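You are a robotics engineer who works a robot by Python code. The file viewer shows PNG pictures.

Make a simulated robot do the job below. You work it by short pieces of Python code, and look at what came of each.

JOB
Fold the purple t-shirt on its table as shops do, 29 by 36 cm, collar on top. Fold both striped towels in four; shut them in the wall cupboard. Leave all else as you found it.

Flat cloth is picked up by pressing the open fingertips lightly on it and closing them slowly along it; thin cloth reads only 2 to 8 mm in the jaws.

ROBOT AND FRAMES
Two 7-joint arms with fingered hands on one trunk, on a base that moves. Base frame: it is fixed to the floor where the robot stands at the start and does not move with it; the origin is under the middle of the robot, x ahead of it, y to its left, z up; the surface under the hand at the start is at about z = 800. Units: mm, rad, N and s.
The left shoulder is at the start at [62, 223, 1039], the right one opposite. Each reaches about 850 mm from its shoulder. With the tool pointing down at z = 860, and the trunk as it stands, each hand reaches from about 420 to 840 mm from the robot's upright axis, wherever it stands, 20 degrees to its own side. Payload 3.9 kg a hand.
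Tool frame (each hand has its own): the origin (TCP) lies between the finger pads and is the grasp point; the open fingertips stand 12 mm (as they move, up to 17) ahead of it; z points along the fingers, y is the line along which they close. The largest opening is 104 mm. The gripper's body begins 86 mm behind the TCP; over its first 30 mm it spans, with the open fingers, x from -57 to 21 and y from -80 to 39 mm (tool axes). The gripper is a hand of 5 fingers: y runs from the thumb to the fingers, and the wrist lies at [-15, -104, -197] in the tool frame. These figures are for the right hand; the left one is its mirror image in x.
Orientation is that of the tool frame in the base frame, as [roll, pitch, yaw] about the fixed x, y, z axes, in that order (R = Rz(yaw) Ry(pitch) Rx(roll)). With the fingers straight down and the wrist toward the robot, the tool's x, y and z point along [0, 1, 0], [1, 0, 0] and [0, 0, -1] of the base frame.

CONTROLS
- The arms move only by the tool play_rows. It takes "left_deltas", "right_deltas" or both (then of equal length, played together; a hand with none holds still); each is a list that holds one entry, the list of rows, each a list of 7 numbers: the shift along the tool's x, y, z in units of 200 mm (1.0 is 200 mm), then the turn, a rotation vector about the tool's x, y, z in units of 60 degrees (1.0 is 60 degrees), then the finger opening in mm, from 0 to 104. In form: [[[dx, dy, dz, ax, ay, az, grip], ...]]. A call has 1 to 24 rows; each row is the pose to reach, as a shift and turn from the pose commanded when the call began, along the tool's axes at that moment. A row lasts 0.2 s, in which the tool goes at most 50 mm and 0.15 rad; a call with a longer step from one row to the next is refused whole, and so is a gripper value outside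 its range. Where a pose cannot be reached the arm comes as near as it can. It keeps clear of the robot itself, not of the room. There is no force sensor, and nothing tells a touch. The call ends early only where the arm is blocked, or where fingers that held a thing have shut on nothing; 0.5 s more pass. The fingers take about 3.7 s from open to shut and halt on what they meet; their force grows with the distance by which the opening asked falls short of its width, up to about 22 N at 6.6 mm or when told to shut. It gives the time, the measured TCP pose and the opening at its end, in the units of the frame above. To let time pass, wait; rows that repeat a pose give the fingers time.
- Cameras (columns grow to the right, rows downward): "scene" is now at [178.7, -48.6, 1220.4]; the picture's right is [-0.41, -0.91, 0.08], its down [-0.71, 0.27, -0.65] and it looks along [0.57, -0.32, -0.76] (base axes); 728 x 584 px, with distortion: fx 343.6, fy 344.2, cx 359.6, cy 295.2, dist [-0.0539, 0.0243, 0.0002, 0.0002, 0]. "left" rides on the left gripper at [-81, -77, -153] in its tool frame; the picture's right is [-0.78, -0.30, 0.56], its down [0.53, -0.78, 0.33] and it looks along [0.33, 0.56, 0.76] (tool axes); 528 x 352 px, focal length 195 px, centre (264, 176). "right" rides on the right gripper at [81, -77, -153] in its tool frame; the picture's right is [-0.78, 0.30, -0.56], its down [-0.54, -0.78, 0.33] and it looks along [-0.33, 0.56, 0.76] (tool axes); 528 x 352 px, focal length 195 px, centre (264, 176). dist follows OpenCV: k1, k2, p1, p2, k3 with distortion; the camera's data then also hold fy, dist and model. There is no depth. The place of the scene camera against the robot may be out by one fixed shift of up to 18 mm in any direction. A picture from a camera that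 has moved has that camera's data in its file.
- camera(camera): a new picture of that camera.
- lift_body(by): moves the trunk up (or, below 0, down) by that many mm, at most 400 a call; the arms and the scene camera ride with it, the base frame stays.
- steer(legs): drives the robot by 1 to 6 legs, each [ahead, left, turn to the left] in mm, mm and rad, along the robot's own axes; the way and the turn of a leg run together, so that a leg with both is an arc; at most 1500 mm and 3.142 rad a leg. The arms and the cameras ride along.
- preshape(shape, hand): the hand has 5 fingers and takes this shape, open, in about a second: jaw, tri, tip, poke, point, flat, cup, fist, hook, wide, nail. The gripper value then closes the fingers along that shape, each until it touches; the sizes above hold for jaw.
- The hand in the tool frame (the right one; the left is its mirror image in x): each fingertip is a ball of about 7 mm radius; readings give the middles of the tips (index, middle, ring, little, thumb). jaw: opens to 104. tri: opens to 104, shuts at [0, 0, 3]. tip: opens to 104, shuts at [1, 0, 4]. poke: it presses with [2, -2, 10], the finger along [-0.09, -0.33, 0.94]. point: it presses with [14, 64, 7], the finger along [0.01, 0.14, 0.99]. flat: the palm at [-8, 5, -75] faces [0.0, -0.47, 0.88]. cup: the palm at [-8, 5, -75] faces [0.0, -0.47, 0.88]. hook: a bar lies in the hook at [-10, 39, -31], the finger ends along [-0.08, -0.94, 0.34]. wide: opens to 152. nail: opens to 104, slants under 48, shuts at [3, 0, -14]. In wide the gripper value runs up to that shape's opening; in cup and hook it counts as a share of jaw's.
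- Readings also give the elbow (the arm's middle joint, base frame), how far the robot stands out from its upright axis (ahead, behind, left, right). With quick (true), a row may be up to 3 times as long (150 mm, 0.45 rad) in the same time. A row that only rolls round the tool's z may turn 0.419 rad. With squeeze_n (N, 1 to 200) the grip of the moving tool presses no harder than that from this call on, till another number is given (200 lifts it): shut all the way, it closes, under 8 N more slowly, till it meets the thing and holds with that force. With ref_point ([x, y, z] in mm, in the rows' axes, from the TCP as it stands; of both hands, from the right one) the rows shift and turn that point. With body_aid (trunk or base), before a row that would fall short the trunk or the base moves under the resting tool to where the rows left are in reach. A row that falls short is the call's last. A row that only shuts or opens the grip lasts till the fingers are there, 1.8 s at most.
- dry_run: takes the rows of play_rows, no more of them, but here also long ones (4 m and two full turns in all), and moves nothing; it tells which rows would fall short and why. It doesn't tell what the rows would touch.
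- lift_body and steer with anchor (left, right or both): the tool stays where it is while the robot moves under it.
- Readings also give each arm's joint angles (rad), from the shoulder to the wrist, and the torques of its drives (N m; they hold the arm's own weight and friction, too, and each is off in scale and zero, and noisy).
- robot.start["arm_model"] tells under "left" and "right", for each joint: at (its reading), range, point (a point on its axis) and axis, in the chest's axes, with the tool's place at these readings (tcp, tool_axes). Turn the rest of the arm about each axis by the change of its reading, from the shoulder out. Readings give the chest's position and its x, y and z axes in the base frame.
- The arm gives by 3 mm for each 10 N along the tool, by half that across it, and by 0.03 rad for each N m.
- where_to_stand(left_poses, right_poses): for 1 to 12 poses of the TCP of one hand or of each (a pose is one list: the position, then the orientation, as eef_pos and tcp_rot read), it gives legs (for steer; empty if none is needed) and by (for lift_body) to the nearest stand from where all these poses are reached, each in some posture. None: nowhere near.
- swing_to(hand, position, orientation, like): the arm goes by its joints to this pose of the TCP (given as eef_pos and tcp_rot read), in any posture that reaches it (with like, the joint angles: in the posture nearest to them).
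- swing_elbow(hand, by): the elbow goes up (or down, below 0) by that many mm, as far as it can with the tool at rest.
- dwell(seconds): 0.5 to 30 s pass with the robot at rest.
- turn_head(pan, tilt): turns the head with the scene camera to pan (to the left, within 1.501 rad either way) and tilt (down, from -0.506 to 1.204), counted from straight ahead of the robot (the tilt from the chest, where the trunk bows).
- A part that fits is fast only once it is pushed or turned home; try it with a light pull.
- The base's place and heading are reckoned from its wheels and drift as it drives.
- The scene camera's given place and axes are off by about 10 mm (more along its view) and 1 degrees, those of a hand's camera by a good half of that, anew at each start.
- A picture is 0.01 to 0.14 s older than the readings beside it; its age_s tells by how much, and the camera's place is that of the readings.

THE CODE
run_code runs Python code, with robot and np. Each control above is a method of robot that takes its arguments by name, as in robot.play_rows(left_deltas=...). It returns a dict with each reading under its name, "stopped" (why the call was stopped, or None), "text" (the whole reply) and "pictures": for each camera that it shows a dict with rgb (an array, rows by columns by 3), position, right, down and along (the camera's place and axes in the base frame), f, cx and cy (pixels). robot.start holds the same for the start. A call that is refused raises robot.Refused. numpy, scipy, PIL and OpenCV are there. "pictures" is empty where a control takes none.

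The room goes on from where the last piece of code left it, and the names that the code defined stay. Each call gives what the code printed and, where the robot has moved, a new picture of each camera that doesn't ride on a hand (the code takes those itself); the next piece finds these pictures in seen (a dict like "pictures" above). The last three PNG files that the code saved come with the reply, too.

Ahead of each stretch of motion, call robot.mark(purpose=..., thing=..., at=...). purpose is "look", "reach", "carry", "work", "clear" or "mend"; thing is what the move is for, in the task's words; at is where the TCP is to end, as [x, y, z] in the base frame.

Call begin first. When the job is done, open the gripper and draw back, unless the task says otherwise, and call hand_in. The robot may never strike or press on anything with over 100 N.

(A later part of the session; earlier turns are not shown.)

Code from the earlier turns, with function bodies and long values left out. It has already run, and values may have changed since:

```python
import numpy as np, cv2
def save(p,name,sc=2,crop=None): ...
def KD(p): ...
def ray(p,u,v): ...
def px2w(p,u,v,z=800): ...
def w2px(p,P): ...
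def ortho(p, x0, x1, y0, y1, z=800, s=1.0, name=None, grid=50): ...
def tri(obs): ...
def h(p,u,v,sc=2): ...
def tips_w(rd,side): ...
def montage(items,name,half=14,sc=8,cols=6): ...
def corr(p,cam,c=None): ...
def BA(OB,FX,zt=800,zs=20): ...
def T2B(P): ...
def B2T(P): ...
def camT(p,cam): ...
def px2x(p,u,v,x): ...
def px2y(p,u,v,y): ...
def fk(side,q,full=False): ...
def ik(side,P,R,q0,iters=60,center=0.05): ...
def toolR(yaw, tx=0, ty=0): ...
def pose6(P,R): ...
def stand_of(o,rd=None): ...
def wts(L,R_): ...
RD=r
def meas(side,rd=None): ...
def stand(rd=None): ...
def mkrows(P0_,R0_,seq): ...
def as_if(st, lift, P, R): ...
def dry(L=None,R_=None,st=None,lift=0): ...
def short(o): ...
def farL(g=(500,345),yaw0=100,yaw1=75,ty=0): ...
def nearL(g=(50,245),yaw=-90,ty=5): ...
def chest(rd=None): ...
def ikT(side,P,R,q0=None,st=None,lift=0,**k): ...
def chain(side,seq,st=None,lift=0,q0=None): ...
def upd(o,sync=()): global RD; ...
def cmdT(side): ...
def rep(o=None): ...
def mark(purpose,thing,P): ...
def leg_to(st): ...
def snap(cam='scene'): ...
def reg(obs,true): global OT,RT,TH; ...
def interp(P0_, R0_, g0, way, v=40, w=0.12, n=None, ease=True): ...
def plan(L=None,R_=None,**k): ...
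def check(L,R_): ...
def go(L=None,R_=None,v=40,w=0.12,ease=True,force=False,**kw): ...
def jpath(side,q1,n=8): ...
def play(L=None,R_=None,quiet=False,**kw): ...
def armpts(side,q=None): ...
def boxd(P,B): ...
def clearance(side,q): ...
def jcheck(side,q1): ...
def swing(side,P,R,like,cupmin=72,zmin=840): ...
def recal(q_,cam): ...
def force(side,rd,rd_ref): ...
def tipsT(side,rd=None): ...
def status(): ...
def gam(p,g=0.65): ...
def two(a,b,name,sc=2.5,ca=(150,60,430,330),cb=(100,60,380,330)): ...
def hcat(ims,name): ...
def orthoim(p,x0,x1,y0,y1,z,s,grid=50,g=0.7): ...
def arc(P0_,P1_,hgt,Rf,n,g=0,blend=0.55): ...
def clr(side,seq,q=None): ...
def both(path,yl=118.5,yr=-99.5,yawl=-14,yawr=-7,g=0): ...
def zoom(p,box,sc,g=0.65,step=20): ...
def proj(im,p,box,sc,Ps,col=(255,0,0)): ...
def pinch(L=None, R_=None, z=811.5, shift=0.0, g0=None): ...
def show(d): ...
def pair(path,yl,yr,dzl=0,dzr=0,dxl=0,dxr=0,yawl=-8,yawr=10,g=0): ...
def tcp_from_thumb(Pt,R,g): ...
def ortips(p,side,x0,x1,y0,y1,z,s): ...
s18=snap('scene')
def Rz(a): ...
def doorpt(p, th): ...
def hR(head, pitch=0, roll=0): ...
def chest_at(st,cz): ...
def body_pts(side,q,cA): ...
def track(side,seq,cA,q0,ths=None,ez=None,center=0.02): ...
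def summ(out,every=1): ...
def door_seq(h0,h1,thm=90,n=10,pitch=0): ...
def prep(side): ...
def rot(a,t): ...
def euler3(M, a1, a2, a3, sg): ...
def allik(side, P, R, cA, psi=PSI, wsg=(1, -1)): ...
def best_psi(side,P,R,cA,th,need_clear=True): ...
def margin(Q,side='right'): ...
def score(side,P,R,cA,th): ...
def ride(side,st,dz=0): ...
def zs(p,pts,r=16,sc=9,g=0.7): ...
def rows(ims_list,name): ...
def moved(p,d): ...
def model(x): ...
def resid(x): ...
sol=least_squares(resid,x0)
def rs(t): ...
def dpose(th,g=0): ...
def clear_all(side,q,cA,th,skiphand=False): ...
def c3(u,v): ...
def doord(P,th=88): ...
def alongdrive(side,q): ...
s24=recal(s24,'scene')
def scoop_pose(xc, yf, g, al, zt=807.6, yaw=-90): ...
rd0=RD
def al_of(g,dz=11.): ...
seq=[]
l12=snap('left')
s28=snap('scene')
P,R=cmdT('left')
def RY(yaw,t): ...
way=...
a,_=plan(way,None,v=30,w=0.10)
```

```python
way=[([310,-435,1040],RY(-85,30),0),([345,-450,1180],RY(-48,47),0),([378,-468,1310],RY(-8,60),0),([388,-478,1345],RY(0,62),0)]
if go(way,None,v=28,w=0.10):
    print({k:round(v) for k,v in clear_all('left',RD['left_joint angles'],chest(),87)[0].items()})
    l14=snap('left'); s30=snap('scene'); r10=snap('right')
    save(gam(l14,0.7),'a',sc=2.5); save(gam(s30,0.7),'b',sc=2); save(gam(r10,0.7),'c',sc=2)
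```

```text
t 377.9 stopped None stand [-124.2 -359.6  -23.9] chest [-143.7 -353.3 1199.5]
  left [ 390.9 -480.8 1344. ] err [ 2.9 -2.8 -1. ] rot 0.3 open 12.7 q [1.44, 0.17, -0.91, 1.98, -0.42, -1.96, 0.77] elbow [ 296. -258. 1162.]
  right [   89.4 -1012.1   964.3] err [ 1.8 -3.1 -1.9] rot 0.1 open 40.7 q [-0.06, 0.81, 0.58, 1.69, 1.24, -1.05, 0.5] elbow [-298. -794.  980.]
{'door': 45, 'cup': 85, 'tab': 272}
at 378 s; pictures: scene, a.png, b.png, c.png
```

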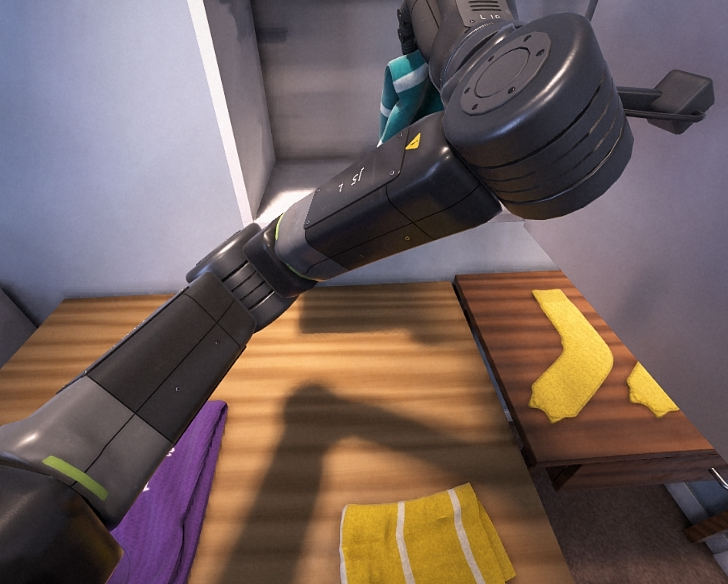

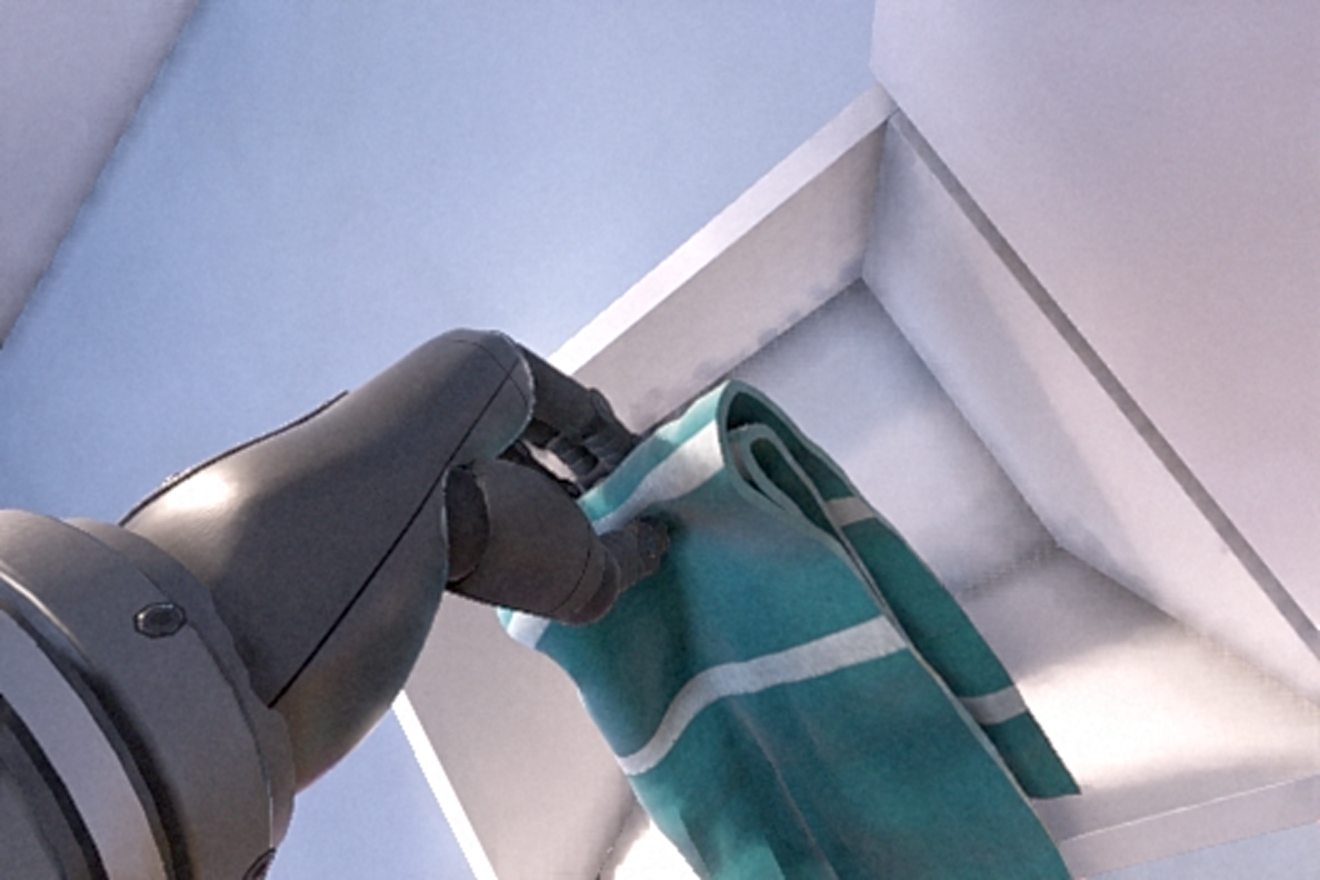

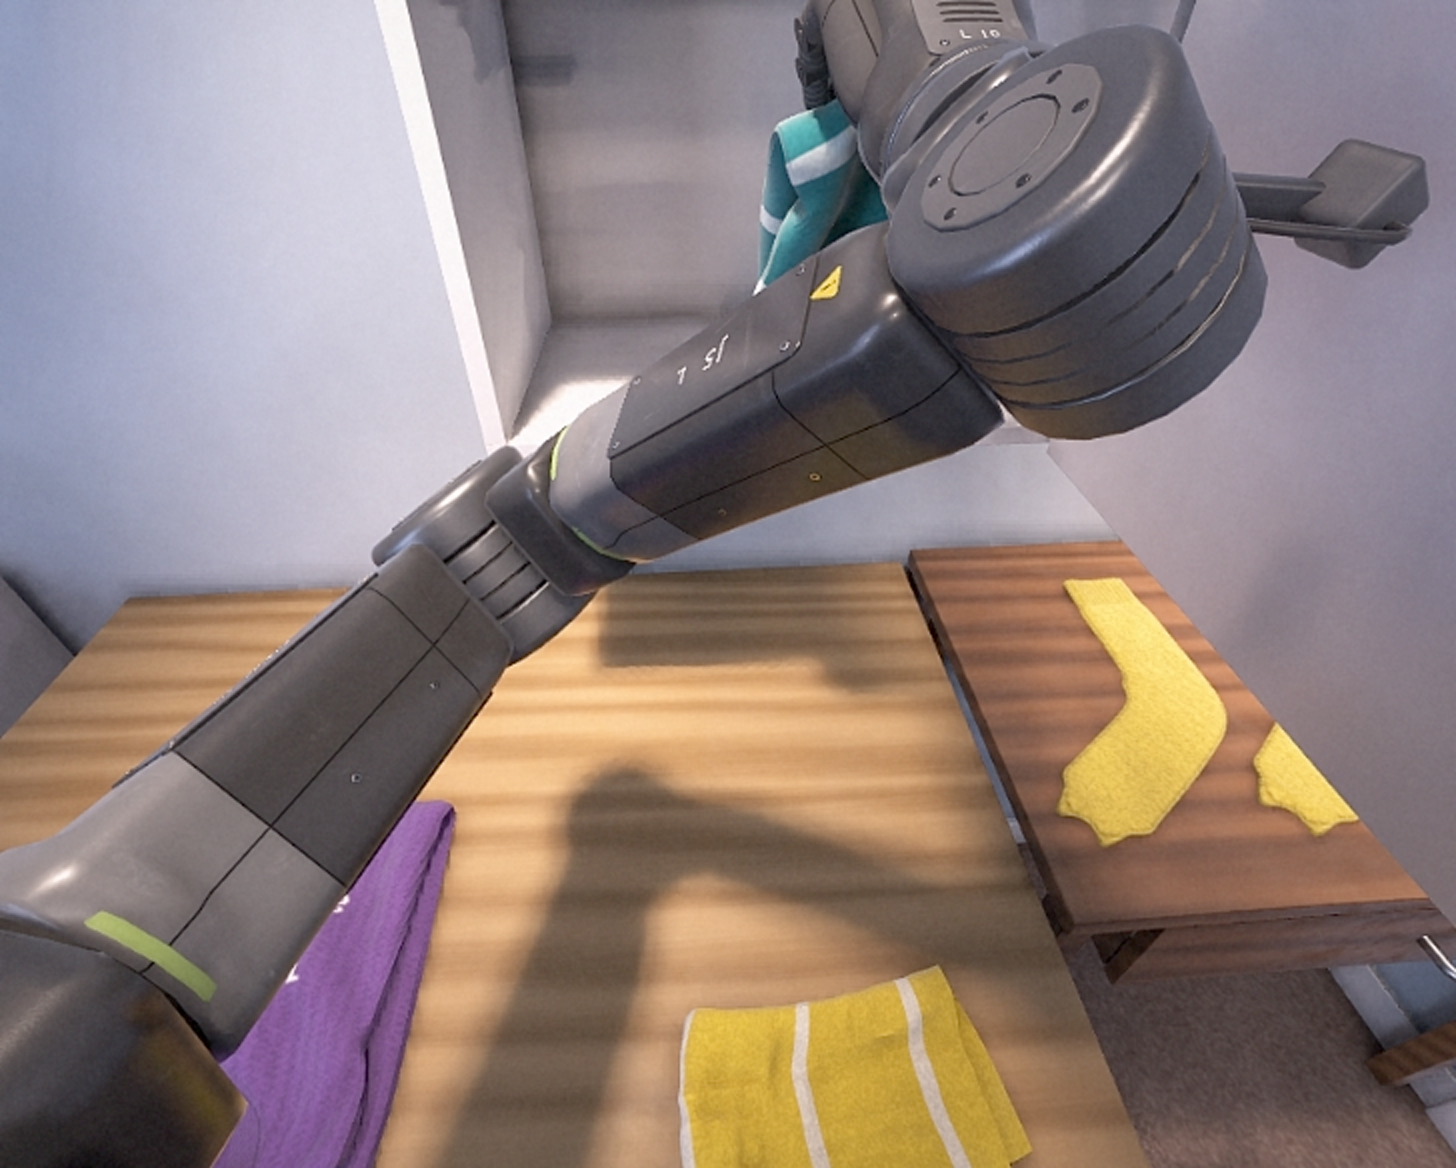

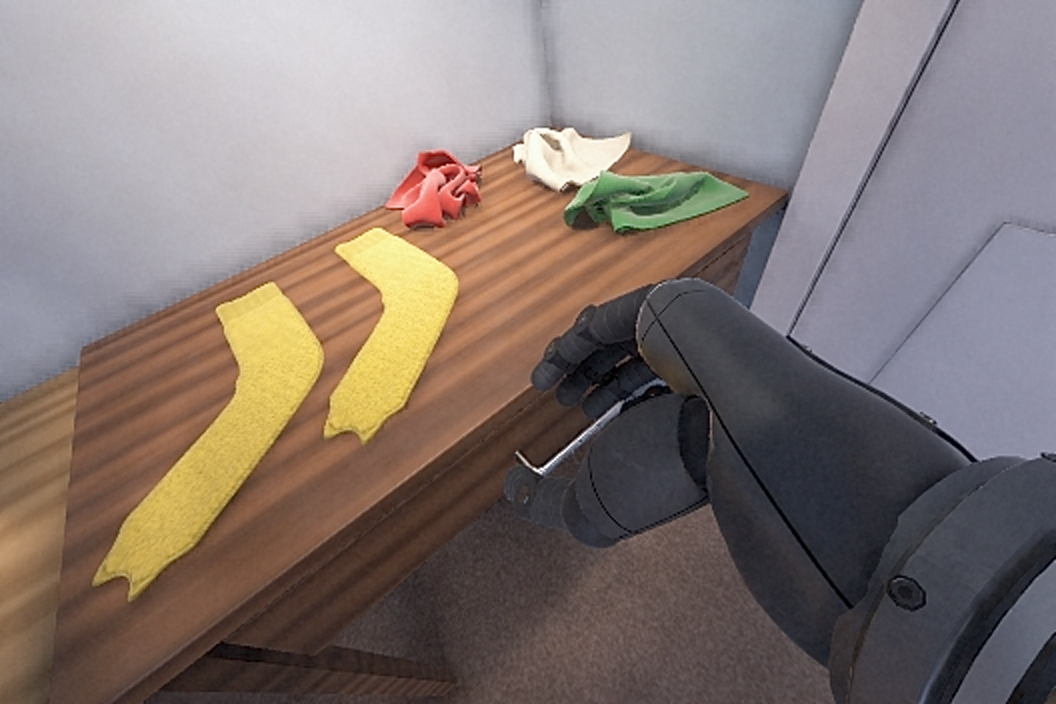

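```python
H=lambda u,v:h(l14,u,v,2.5)
print(l14['position'].round(1))
for x in (370,385,400,415,430):
    far=np.array([px2x(*H(*a),x) for a in [(865,505),(1015,700),(1082,793)]]); near=np.array([px2x(*H(*a),x) for a in [(718,440),(895,635),(1070,878)]])
    print(x,'far',far[:,1:].round().tolist(),np.linalg.norm(np.diff(far,axis=0),axis=1).round(),'near',near[:,1:].round().tolist(),np.linalg.norm(np.diff(near,axis=0),axis=1).round())
print('ceil front right',px2x(*H(890,120),451).round(1),'ceil front mid',px2x(*H(575,375),451).round(1),'floor front',px2x(*H(1318,775),451).round(1),px2x(*H(1060,843),451).round(1))
print('back',px2y(*H(862,279),-640).round(1),px2y(*H(1057,545),-640).round(1), px2x(*H(862,279),710).round(1),px2x(*H(1057,545),710).round(1))
print(tri([H(1057,545),(s24,469.5,155)]))
```

```text
[ 217.8 -567.4 1345.4]
370 far [[-557.0, 1317.0], [-560.0, 1253.0], [-561.0, 1226.0]] [64. 27.] near [[-531.0, 1357.0], [-543.0, 1281.0], [-546.0, 1207.0]] [77. 75.]
385 far [[-556.0, 1315.0], [-560.0, 1244.0], [-560.0, 1214.0]] [70. 30.] near [[-527.0, 1358.0], [-541.0, 1275.0], [-544.0, 1193.0]] [84. 82.]
400 far [[-555.0, 1312.0], [-559.0, 1235.0], [-560.0, 1203.0]] [77. 33.] near [[-523.0, 1359.0], [-538.0, 1268.0], [-542.0, 1179.0]] [92. 89.]
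415 far [[-554.0, 1309.0], [-558.0, 1226.0], [-559.0, 1191.0]] [83. 35.] near [[-520.0, 1360.0], [-536.0, 1262.0], [-540.0, 1166.0]] [100.  97.]
430 far [[-553.0, 1306.0], [-558.0, 1217.0], [-558.0, 1179.0]] [89. 38.] near [[-516.0, 1362.0], [-534.0, 1256.0], [-538.0, 1152.0]] [107. 104.]
ceil front right [ 451.  -647.6 1434.7] ceil front mid [ 451.  -464.1 1435.6] floor front [ 451.  -626.8 1147. ] [ 451.  -539.2 1146.7]
back [ 682.6 -640.  1427.6] [ 686.7 -640.  1160.3] [ 710.  -644.3 1432.4] [ 710.  -643.6 1151.1]
(array([ 722.4, -645.6, 1145.9]), [0.2769328294218126, 0.27693282942193304])
at 378 s; pictures: none, as the robot has not moved
```

```python
XF=434.;HG=np.array([434.,-657.])
way=[([470,-488,1347],RY(0,68),0),([682,-494,1346],RY(0,68),0)]
a,_=plan(way,None,v=24,w=0.10); print(len(a))
summ(track('left',a,chest(),RD['left_joint angles'],[87]*len(a)),2)
if go(way,None,v=24,w=0.10):
    print({k:round(v) for k,v in clear_all('left',RD['left_joint angles'],chest(),87)[0].items()})
    l15_=snap('left'); s31=snap('scene')
    save(gam(l15_,0.7),'a',sc=2.5); save(gam(s31,0.7),'b',sc=4,crop=(240,0,560,250))
```

```text
15
[1.37, 0.14, -0.84, 1.95, -0.5, -1.87, 0.71] err 0 e [289.0, -266.0, 1141.0] door 42 cup 73 tab 251
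[1.28, 0.1, -0.74, 1.87, -0.6, -1.67, 0.67] err 0 e [279.0, -274.0, 1111.0] door 39 cup 47 tab 221
[1.24, 0.1, -0.69, 1.77, -0.63, -1.5, 0.7] err 0 e [277.0, -271.0, 1100.0] door 38 cup 25 tab 210
[1.26, 0.12, -0.66, 1.62, -0.62, -1.37, 0.76] err 0 e [280.0, -266.0, 1106.0] door 38 cup 19 tab 216
[1.3, 0.14, -0.65, 1.45, -0.59, -1.24, 0.83] err 0 e [285.0, -262.0, 1120.0] door 39 cup 19 tab 230
[1.36, 0.14, -0.67, 1.27, -0.58, -1.12, 0.92] err 0 e [290.0, -261.0, 1138.0] door 40 cup 20 tab 248
[1.42, 0.14, -0.69, 1.09, -0.59, -1.01, 1.0] err 0 e [292.0, -264.0, 1158.0] door 53 cup 20 tab 268
[1.49, 0.12, -0.73, 0.89, -0.6, -0.91, 1.09] err 0 e [292.0, -271.0, 1180.0] door 75 cup 20 tab 290
t 383.2 stopped None stand [-124.2 -359.6  -23.9] chest [-142.9 -353.4 1200.2]
  left [ 685.4 -495.8 1344.3] err [ 3.4 -1.8 -1.7] rot 0.4 open 11.0 q [1.55, 0.18, -0.92, 0.89, -0.47, -0.94, 1.19] elbow [ 298. -255. 1199.]
  right [   89.8 -1012.4   964.1] err [ 2.2 -3.5 -2.1] rot 0.1 open 40.7 q [-0.06, 0.81, 0.58, 1.68, 1.24, -1.05, 0.5] elbow [-298. -794.  981.]
{'door': 77, 'cup': 21, 'tab': 300}
at 383 s; pictures: scene, a.png, b.png
```

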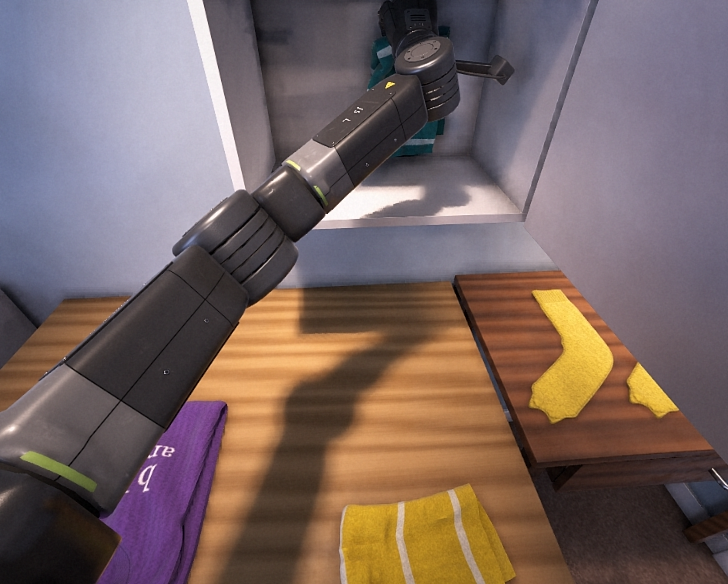

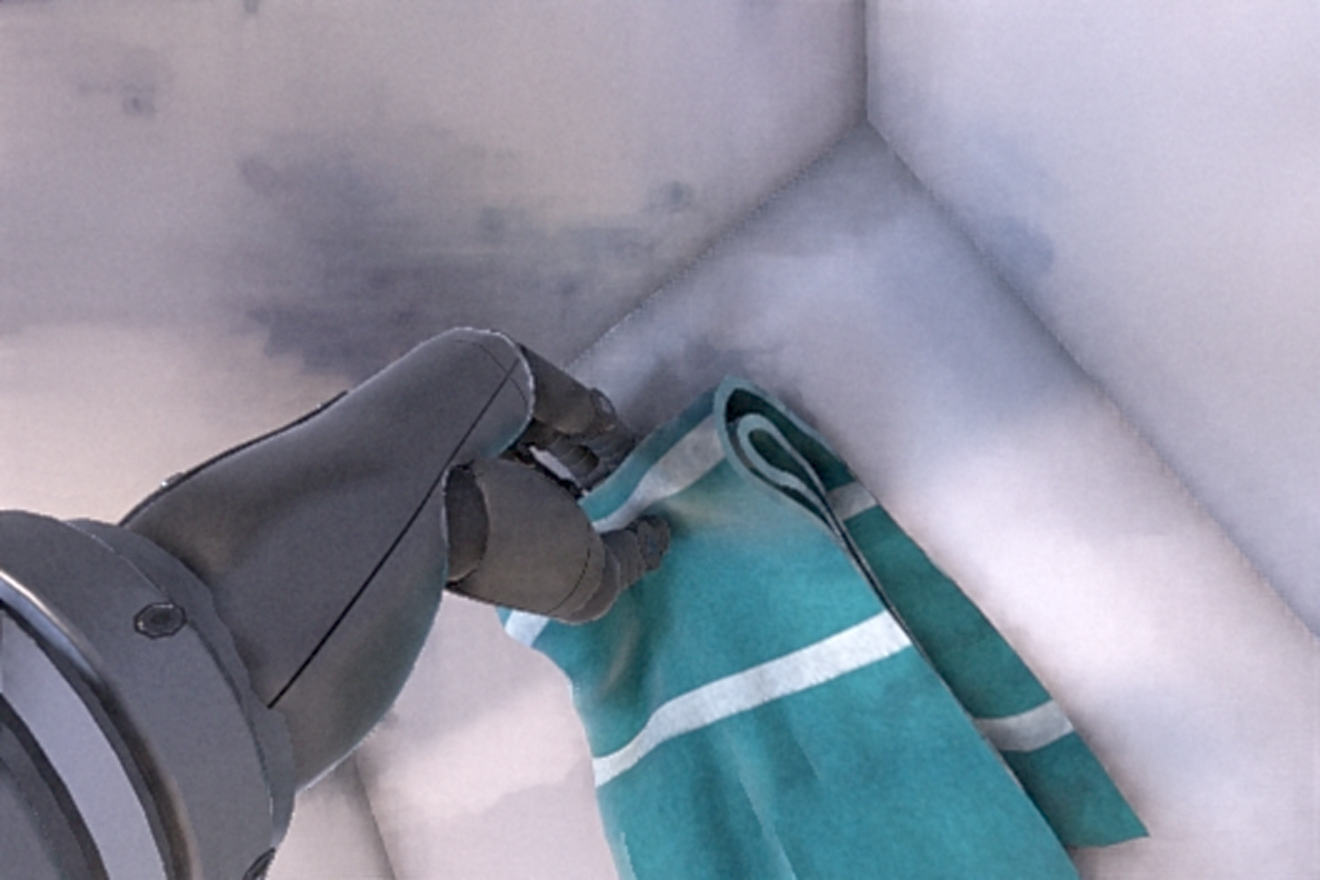

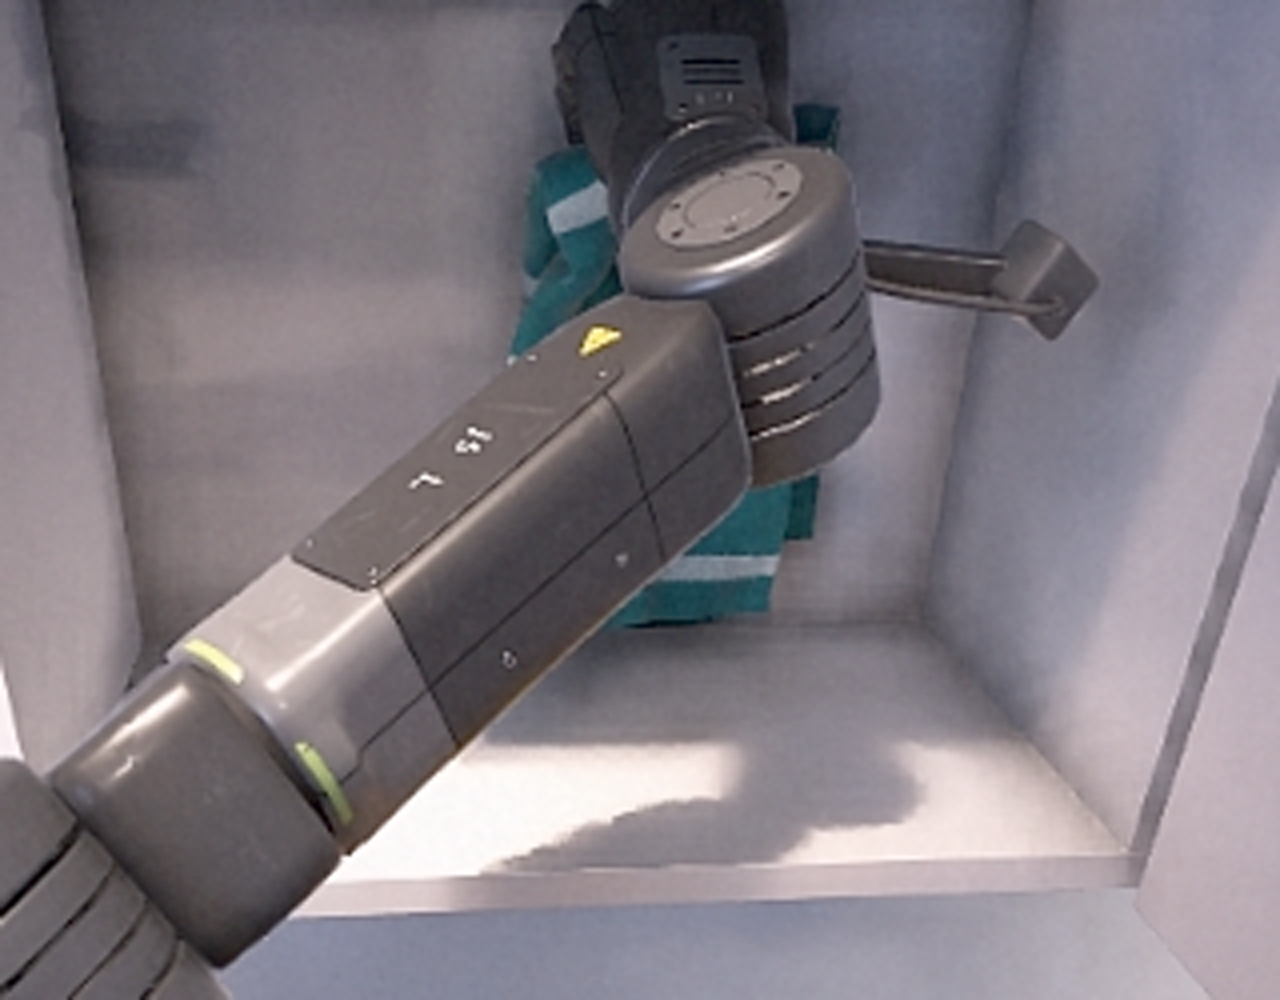

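```python
Y=-494
way=[([679,Y,1334],RY(0,68),0),([665,Y,1319],RY(0,67),0),([652,Y,1298],RY(0,66),0),([617,Y,1264],RY(0,63),0),([570,Y,1225],RY(0,59),0),([525,Y,1194],RY(0,56),0),([494,Y,1179],RY(0,54),0)]
a,_=plan(way,None,v=15,w=0.10); print(len(a))
summ(track('left',a,chest(),RD['left_joint angles'],[87]*len(a)),3)
rd0=RD
if go(way,None,v=15,w=0.10):
    print({k:round(v) for k,v in clear_all('left',RD['left_joint angles'],chest(),87)[0].items()}, tipsT('left').round(1))
    l16=snap('left'); s32=snap('scene')
    save(gam(l16,0.7),'a',sc=2.5); save(gam(s32,0.7),'b',sc=4,crop=(240,60,560,310))
```

```text
21
[1.53, 0.19, -0.93, 0.93, -0.48, -0.97, 1.2] err 0 e [299.0, -252.0, 1190.0] door 73 cup 30 tab 300
[1.46, 0.23, -0.93, 1.07, -0.47, -1.06, 1.18] err 0 e [301.0, -240.0, 1169.0] door 59 cup 39 tab 279
[1.38, 0.25, -0.92, 1.22, -0.47, -1.15, 1.15] err 0 e [300.0, -230.0, 1145.0] door 47 cup 39 tab 255
[1.3, 0.27, -0.9, 1.38, -0.46, -1.27, 1.1] err 0 e [296.0, -222.0, 1119.0] door 39 cup 41 tab 229
[1.21, 0.26, -0.86, 1.52, -0.48, -1.37, 1.05] err 0 e [288.0, -221.0, 1091.0] door 37 cup 50 tab 201
[1.11, 0.23, -0.82, 1.64, -0.53, -1.45, 0.98] err 0 e [275.0, -225.0, 1063.0] door 36 cup 37 tab 173
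[1.02, 0.18, -0.76, 1.73, -0.59, -1.5, 0.91] err 0 e [259.0, -236.0, 1036.0] door 34 cup 28 tab 146
t 388.2 stopped None stand [-124.2 -359.6  -23.9] chest [-143.6 -353.1 1201.3]
  left [ 496.2 -495.6 1177.4] err [ 2.2 -1.6 -1.6] rot 0.4 open 10.6 q [1.13, 0.29, -0.95, 1.77, -0.45, -1.64, 1.05] elbow [ 279. -210. 1068.]
  right [   89.4 -1012.2   964.2] err [ 1.9 -3.2 -2. ] rot 0.1 open 40.7 q [-0.06, 0.81, 0.57, 1.68, 1.24, -1.05, 0.49] elbow [-297. -793.  982.]
{'door': 34, 'cup': 26, 'tab': 178} [[ 508.5 -500.6 1187. ]
 [ 508.7 -484.9 1186.1]
 [ 503.4 -467.7 1186.9]
 [ 493.6 -452.1 1193.8]
 [ 494.8 -493.9 1172.8]]
at 388 s; pictures: scene, a.png, b.png
```

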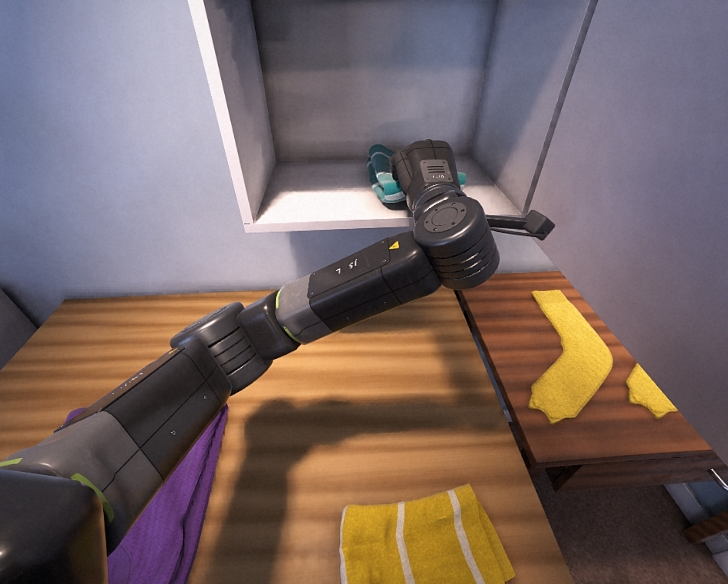

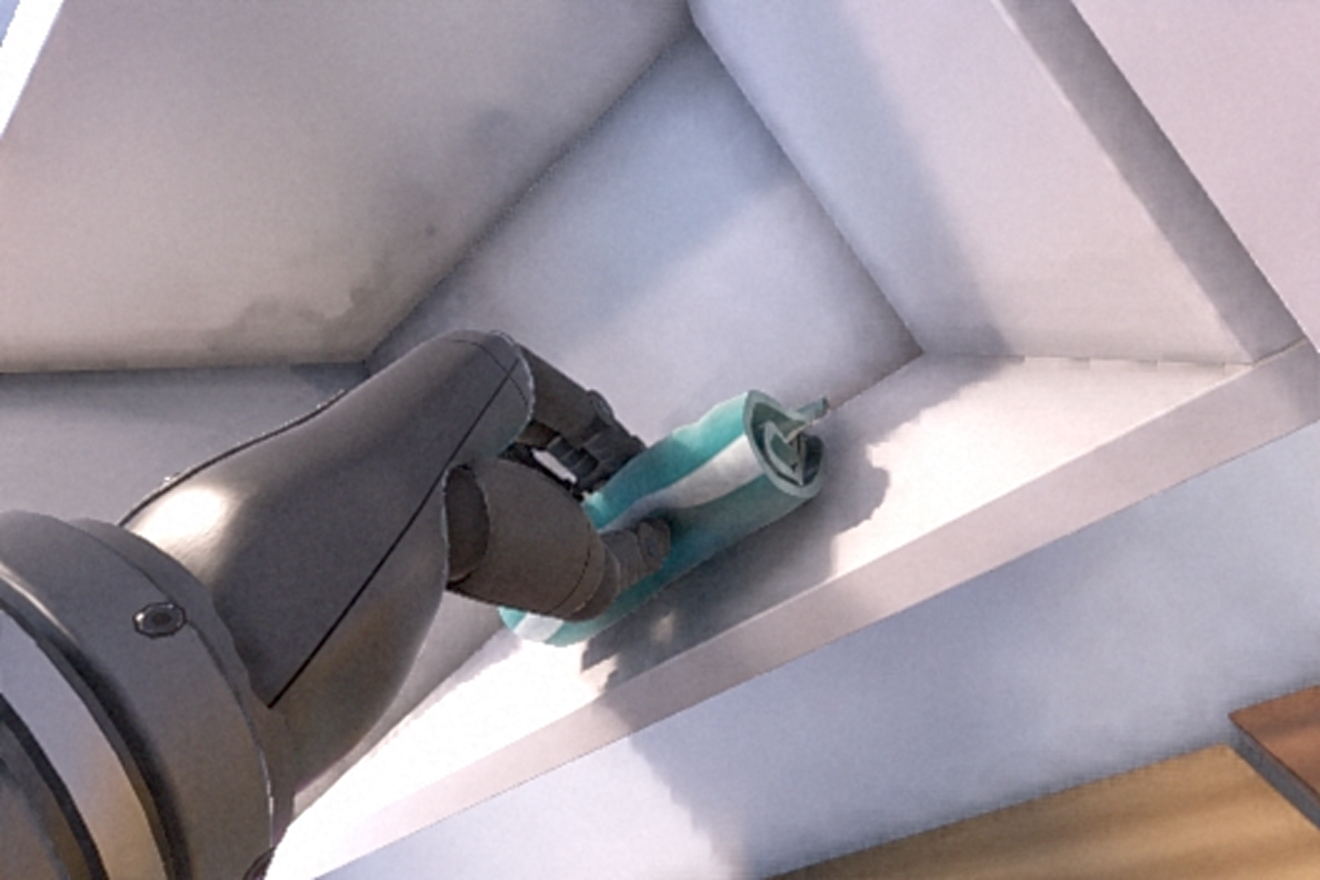

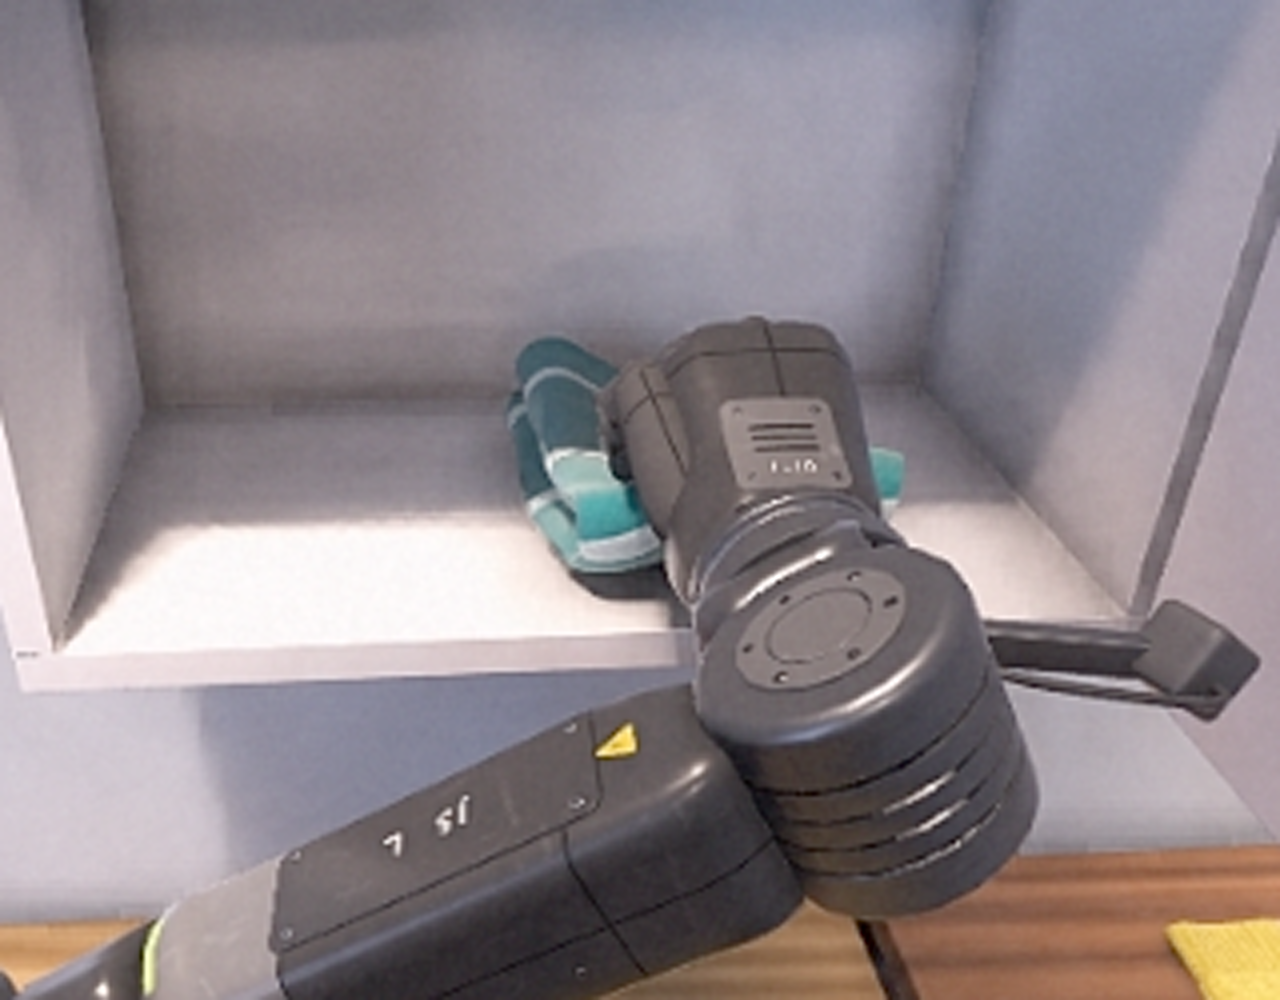

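```python
R=RY(0,54)
seq=[([490,Y,1178],R,0),([486,Y,1177],R,0),([485,Y,1177],R,0)]
play(seq,None,quiet=True)
mark('clear','teal striped towel',[400,-480,1190])
seq=[([485,Y,1177],R,16),([485,Y,1177.5],R,22),([485,Y,1178],R,28),([485,Y,1179],R,34),([484,Y,1180],R,38),([481,Y,1181],R,40)]
seq+=interp(np.array([481,Y,1181.]),R,40,[([445,Y,1181],R,40),([385,-470,1172],RY(-10,50),48)],v=16)
print(check(seq,None))
if play(seq,None):
    l17=snap('left'); s33=snap('scene')
    save(gam(l17,0.7),'a',sc=4,crop=(130,60,460,300)); save(gam(s33,0.7),'b',sc=6,crop=(330,110,530,260))
```

```text
(True, 'every row is in reach')
t 394.1 stopped None stand [-124.2 -359.6  -23.9] chest [-144.  -352.9 1200.7]
  left [ 388.1 -472.4 1170.7] err [ 3.1 -2.4 -1.3] rot 0.4 open 46.7 q [1.04, 0.34, -0.94, 2.21, -0.36, -1.85, 0.94] elbow [ 272. -188. 1046.]
  right [   89.2 -1012.1   964.2] err [ 1.6 -3.1 -2. ] rot 0.1 open 40.7 q [-0.06, 0.81, 0.57, 1.68, 1.24, -1.05, 0.49] elbow [-297. -794.  981.]
at 394 s; pictures: scene, a.png, b.png
```

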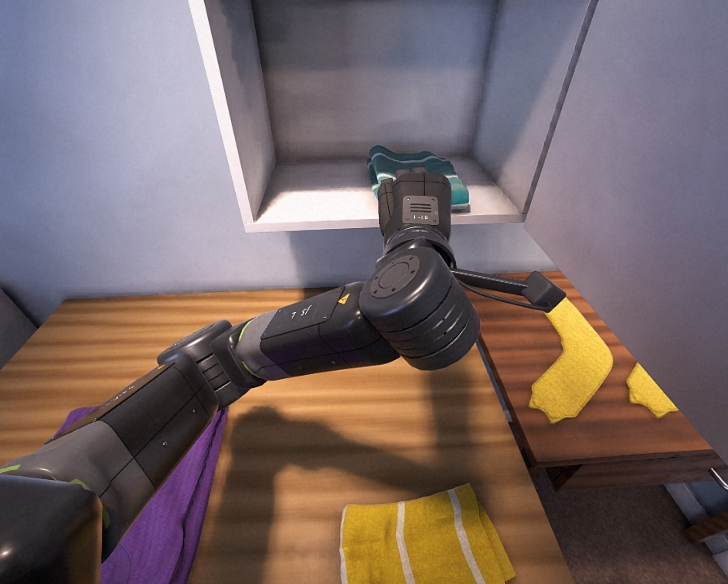

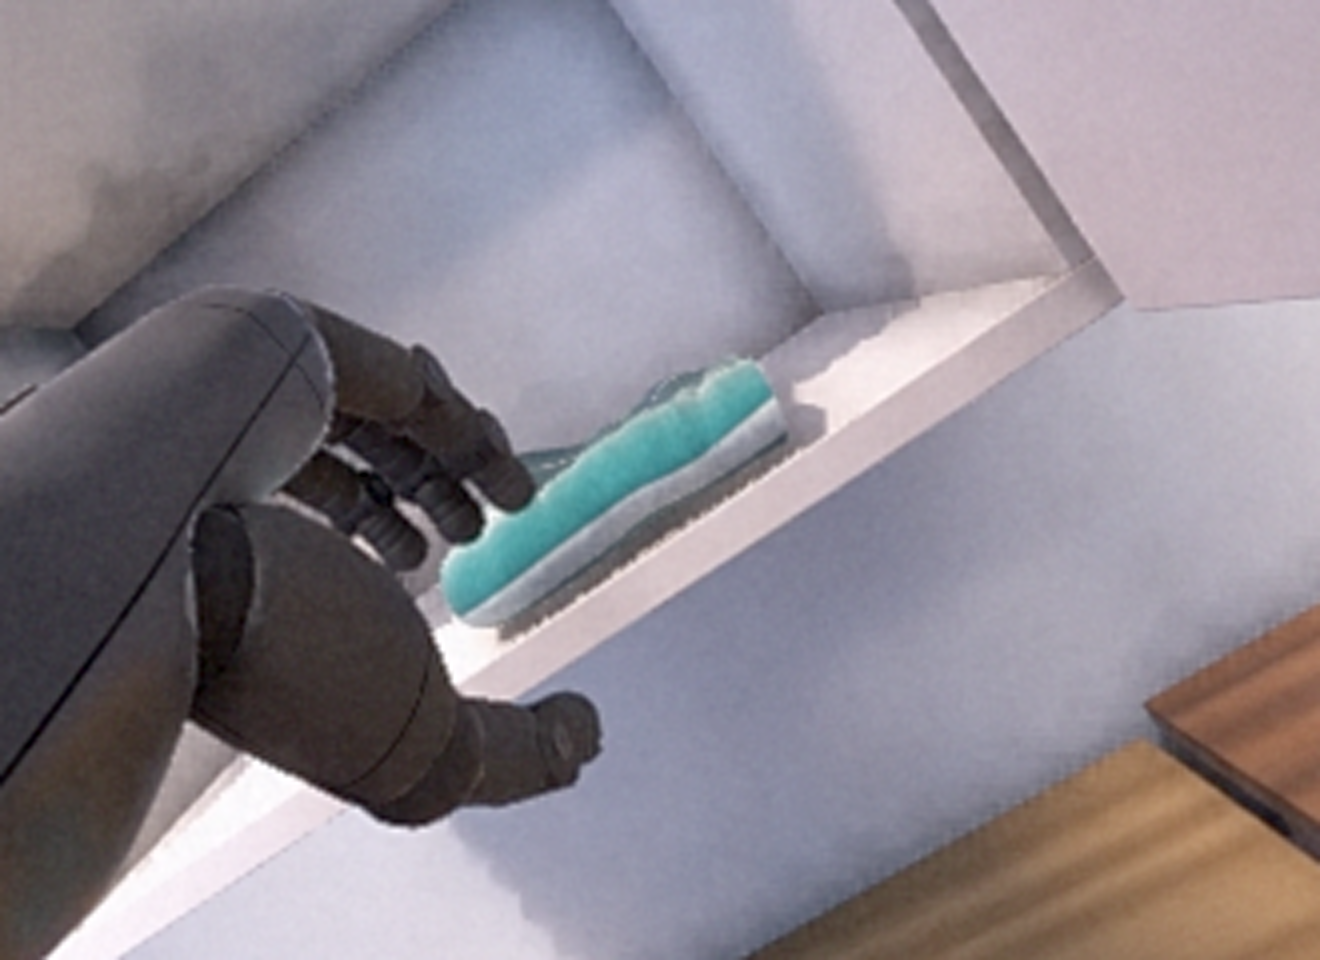

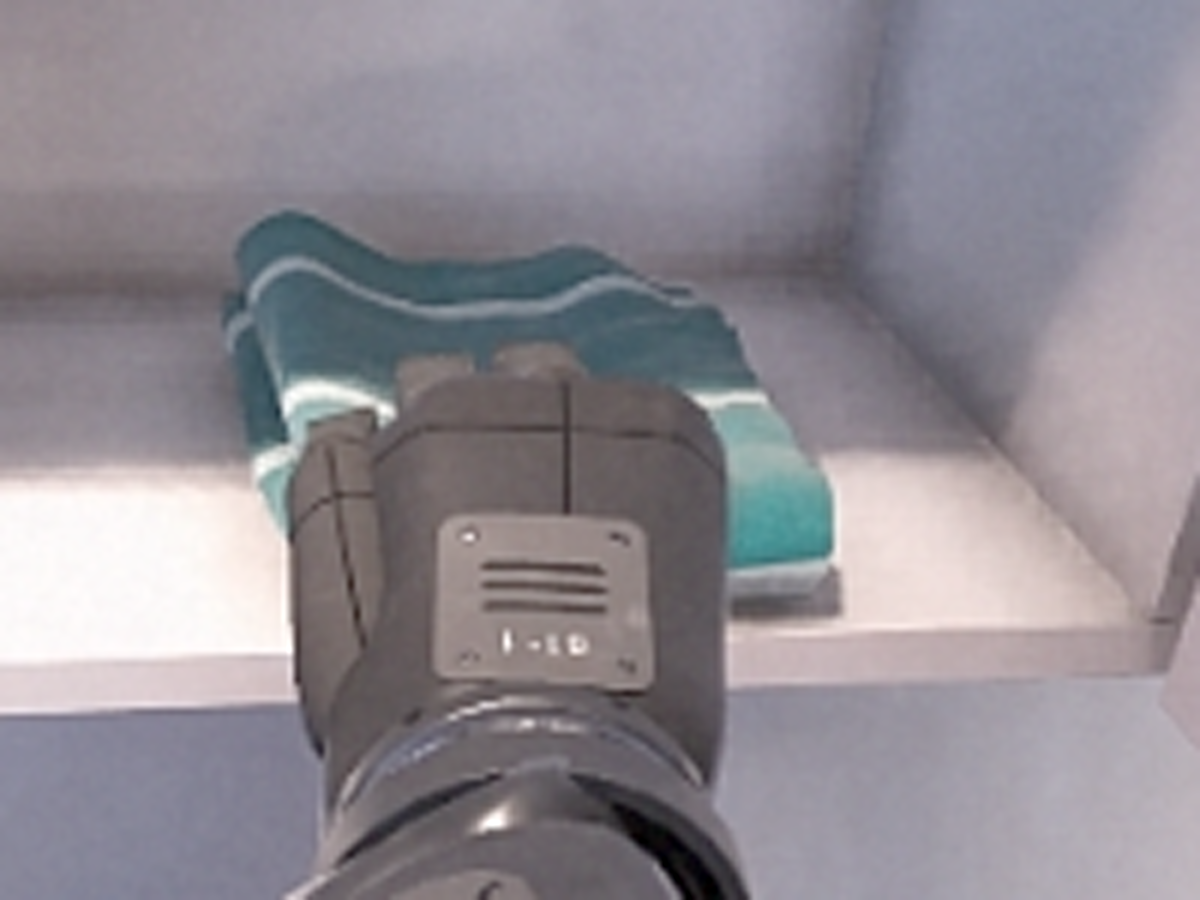

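```python
s18r=moved(s18,sol.x[22:28])
im1=orthoim(s33,0,240,-620,-300,818,2.6,grid=20,g=0.8); im2=orthoim(s18r,0,240,-620,-300,818,2.6,grid=20,g=0.8)
hcat([np.array(im1),np.array(im2)],'a')
Rk=toolR(-90,-10); Pa=np.array([112,-354,875.])
way=[([290,-440,1080],RY(-45,35),56),([150,-365,940],RY(-85,14),56),(Pa,Rk,56)]
a,_=plan(way,None,v=40,w=0.13); print(len(a),check(a,None))
summ(track('left',a,chest(),RD['left_joint angles'],[87]*len(a)),2)
```

```text
16 (False, 'left hand would fall short: row 6, 7, 8, 9, 10, 11, 12, 13, 14, 15, 16 (row 6: joint 4 at its end (1 is at the shoulder); short by 16.0 mm and 0.07 rad; the last pose is in reach with the trunk moved by 50.0 mm; with body_aid the robot looks for a place from which the rows are in reach)')
[0.96, 0.34, -0.87, 2.27, -0.33, -1.8, 0.87] err 0 e [259.0, -183.0, 1025.0] door 96 cup 84 tab 135
[0.83, 0.37, -0.76, 2.39, -0.18, -1.71, 0.77] err 0 e [240.0, -160.0, 997.0] door 129 cup 92 tab 107
[0.72, 0.49, -0.67, 2.49, 0.06, -1.6, 0.75] err 6 e [225.0, -114.0, 985.0] door 169 cup 106 tab 95
[0.61, 0.69, -0.61, 2.49, 0.34, -1.39, 0.73] err 62 e [207.0, -45.0, 992.0] door 189 cup 108 tab 102
[0.48, 0.93, -0.58, 2.49, 0.58, -1.16, 0.64] err 109 e [183.0, 28.0, 1024.0] door 226 cup 135 tab 134
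[0.36, 1.14, -0.61, 2.49, 0.75, -0.91, 0.46] err 129 e [160.0, 79.0, 1067.0] door 266 cup 182 tab 143
[0.33, 1.2, -0.72, 2.49, 0.88, -0.81, 0.23] err 107 e [153.0, 91.0, 1081.0] door 287 cup 218 tab 103
[0.23, 1.17, -0.83, 2.49, 0.76, -0.8, 0.14] err 89 e [141.0, 90.0, 1064.0] door 312 cup 253 tab 57
at 394 s; pictures: scene, a.png
```

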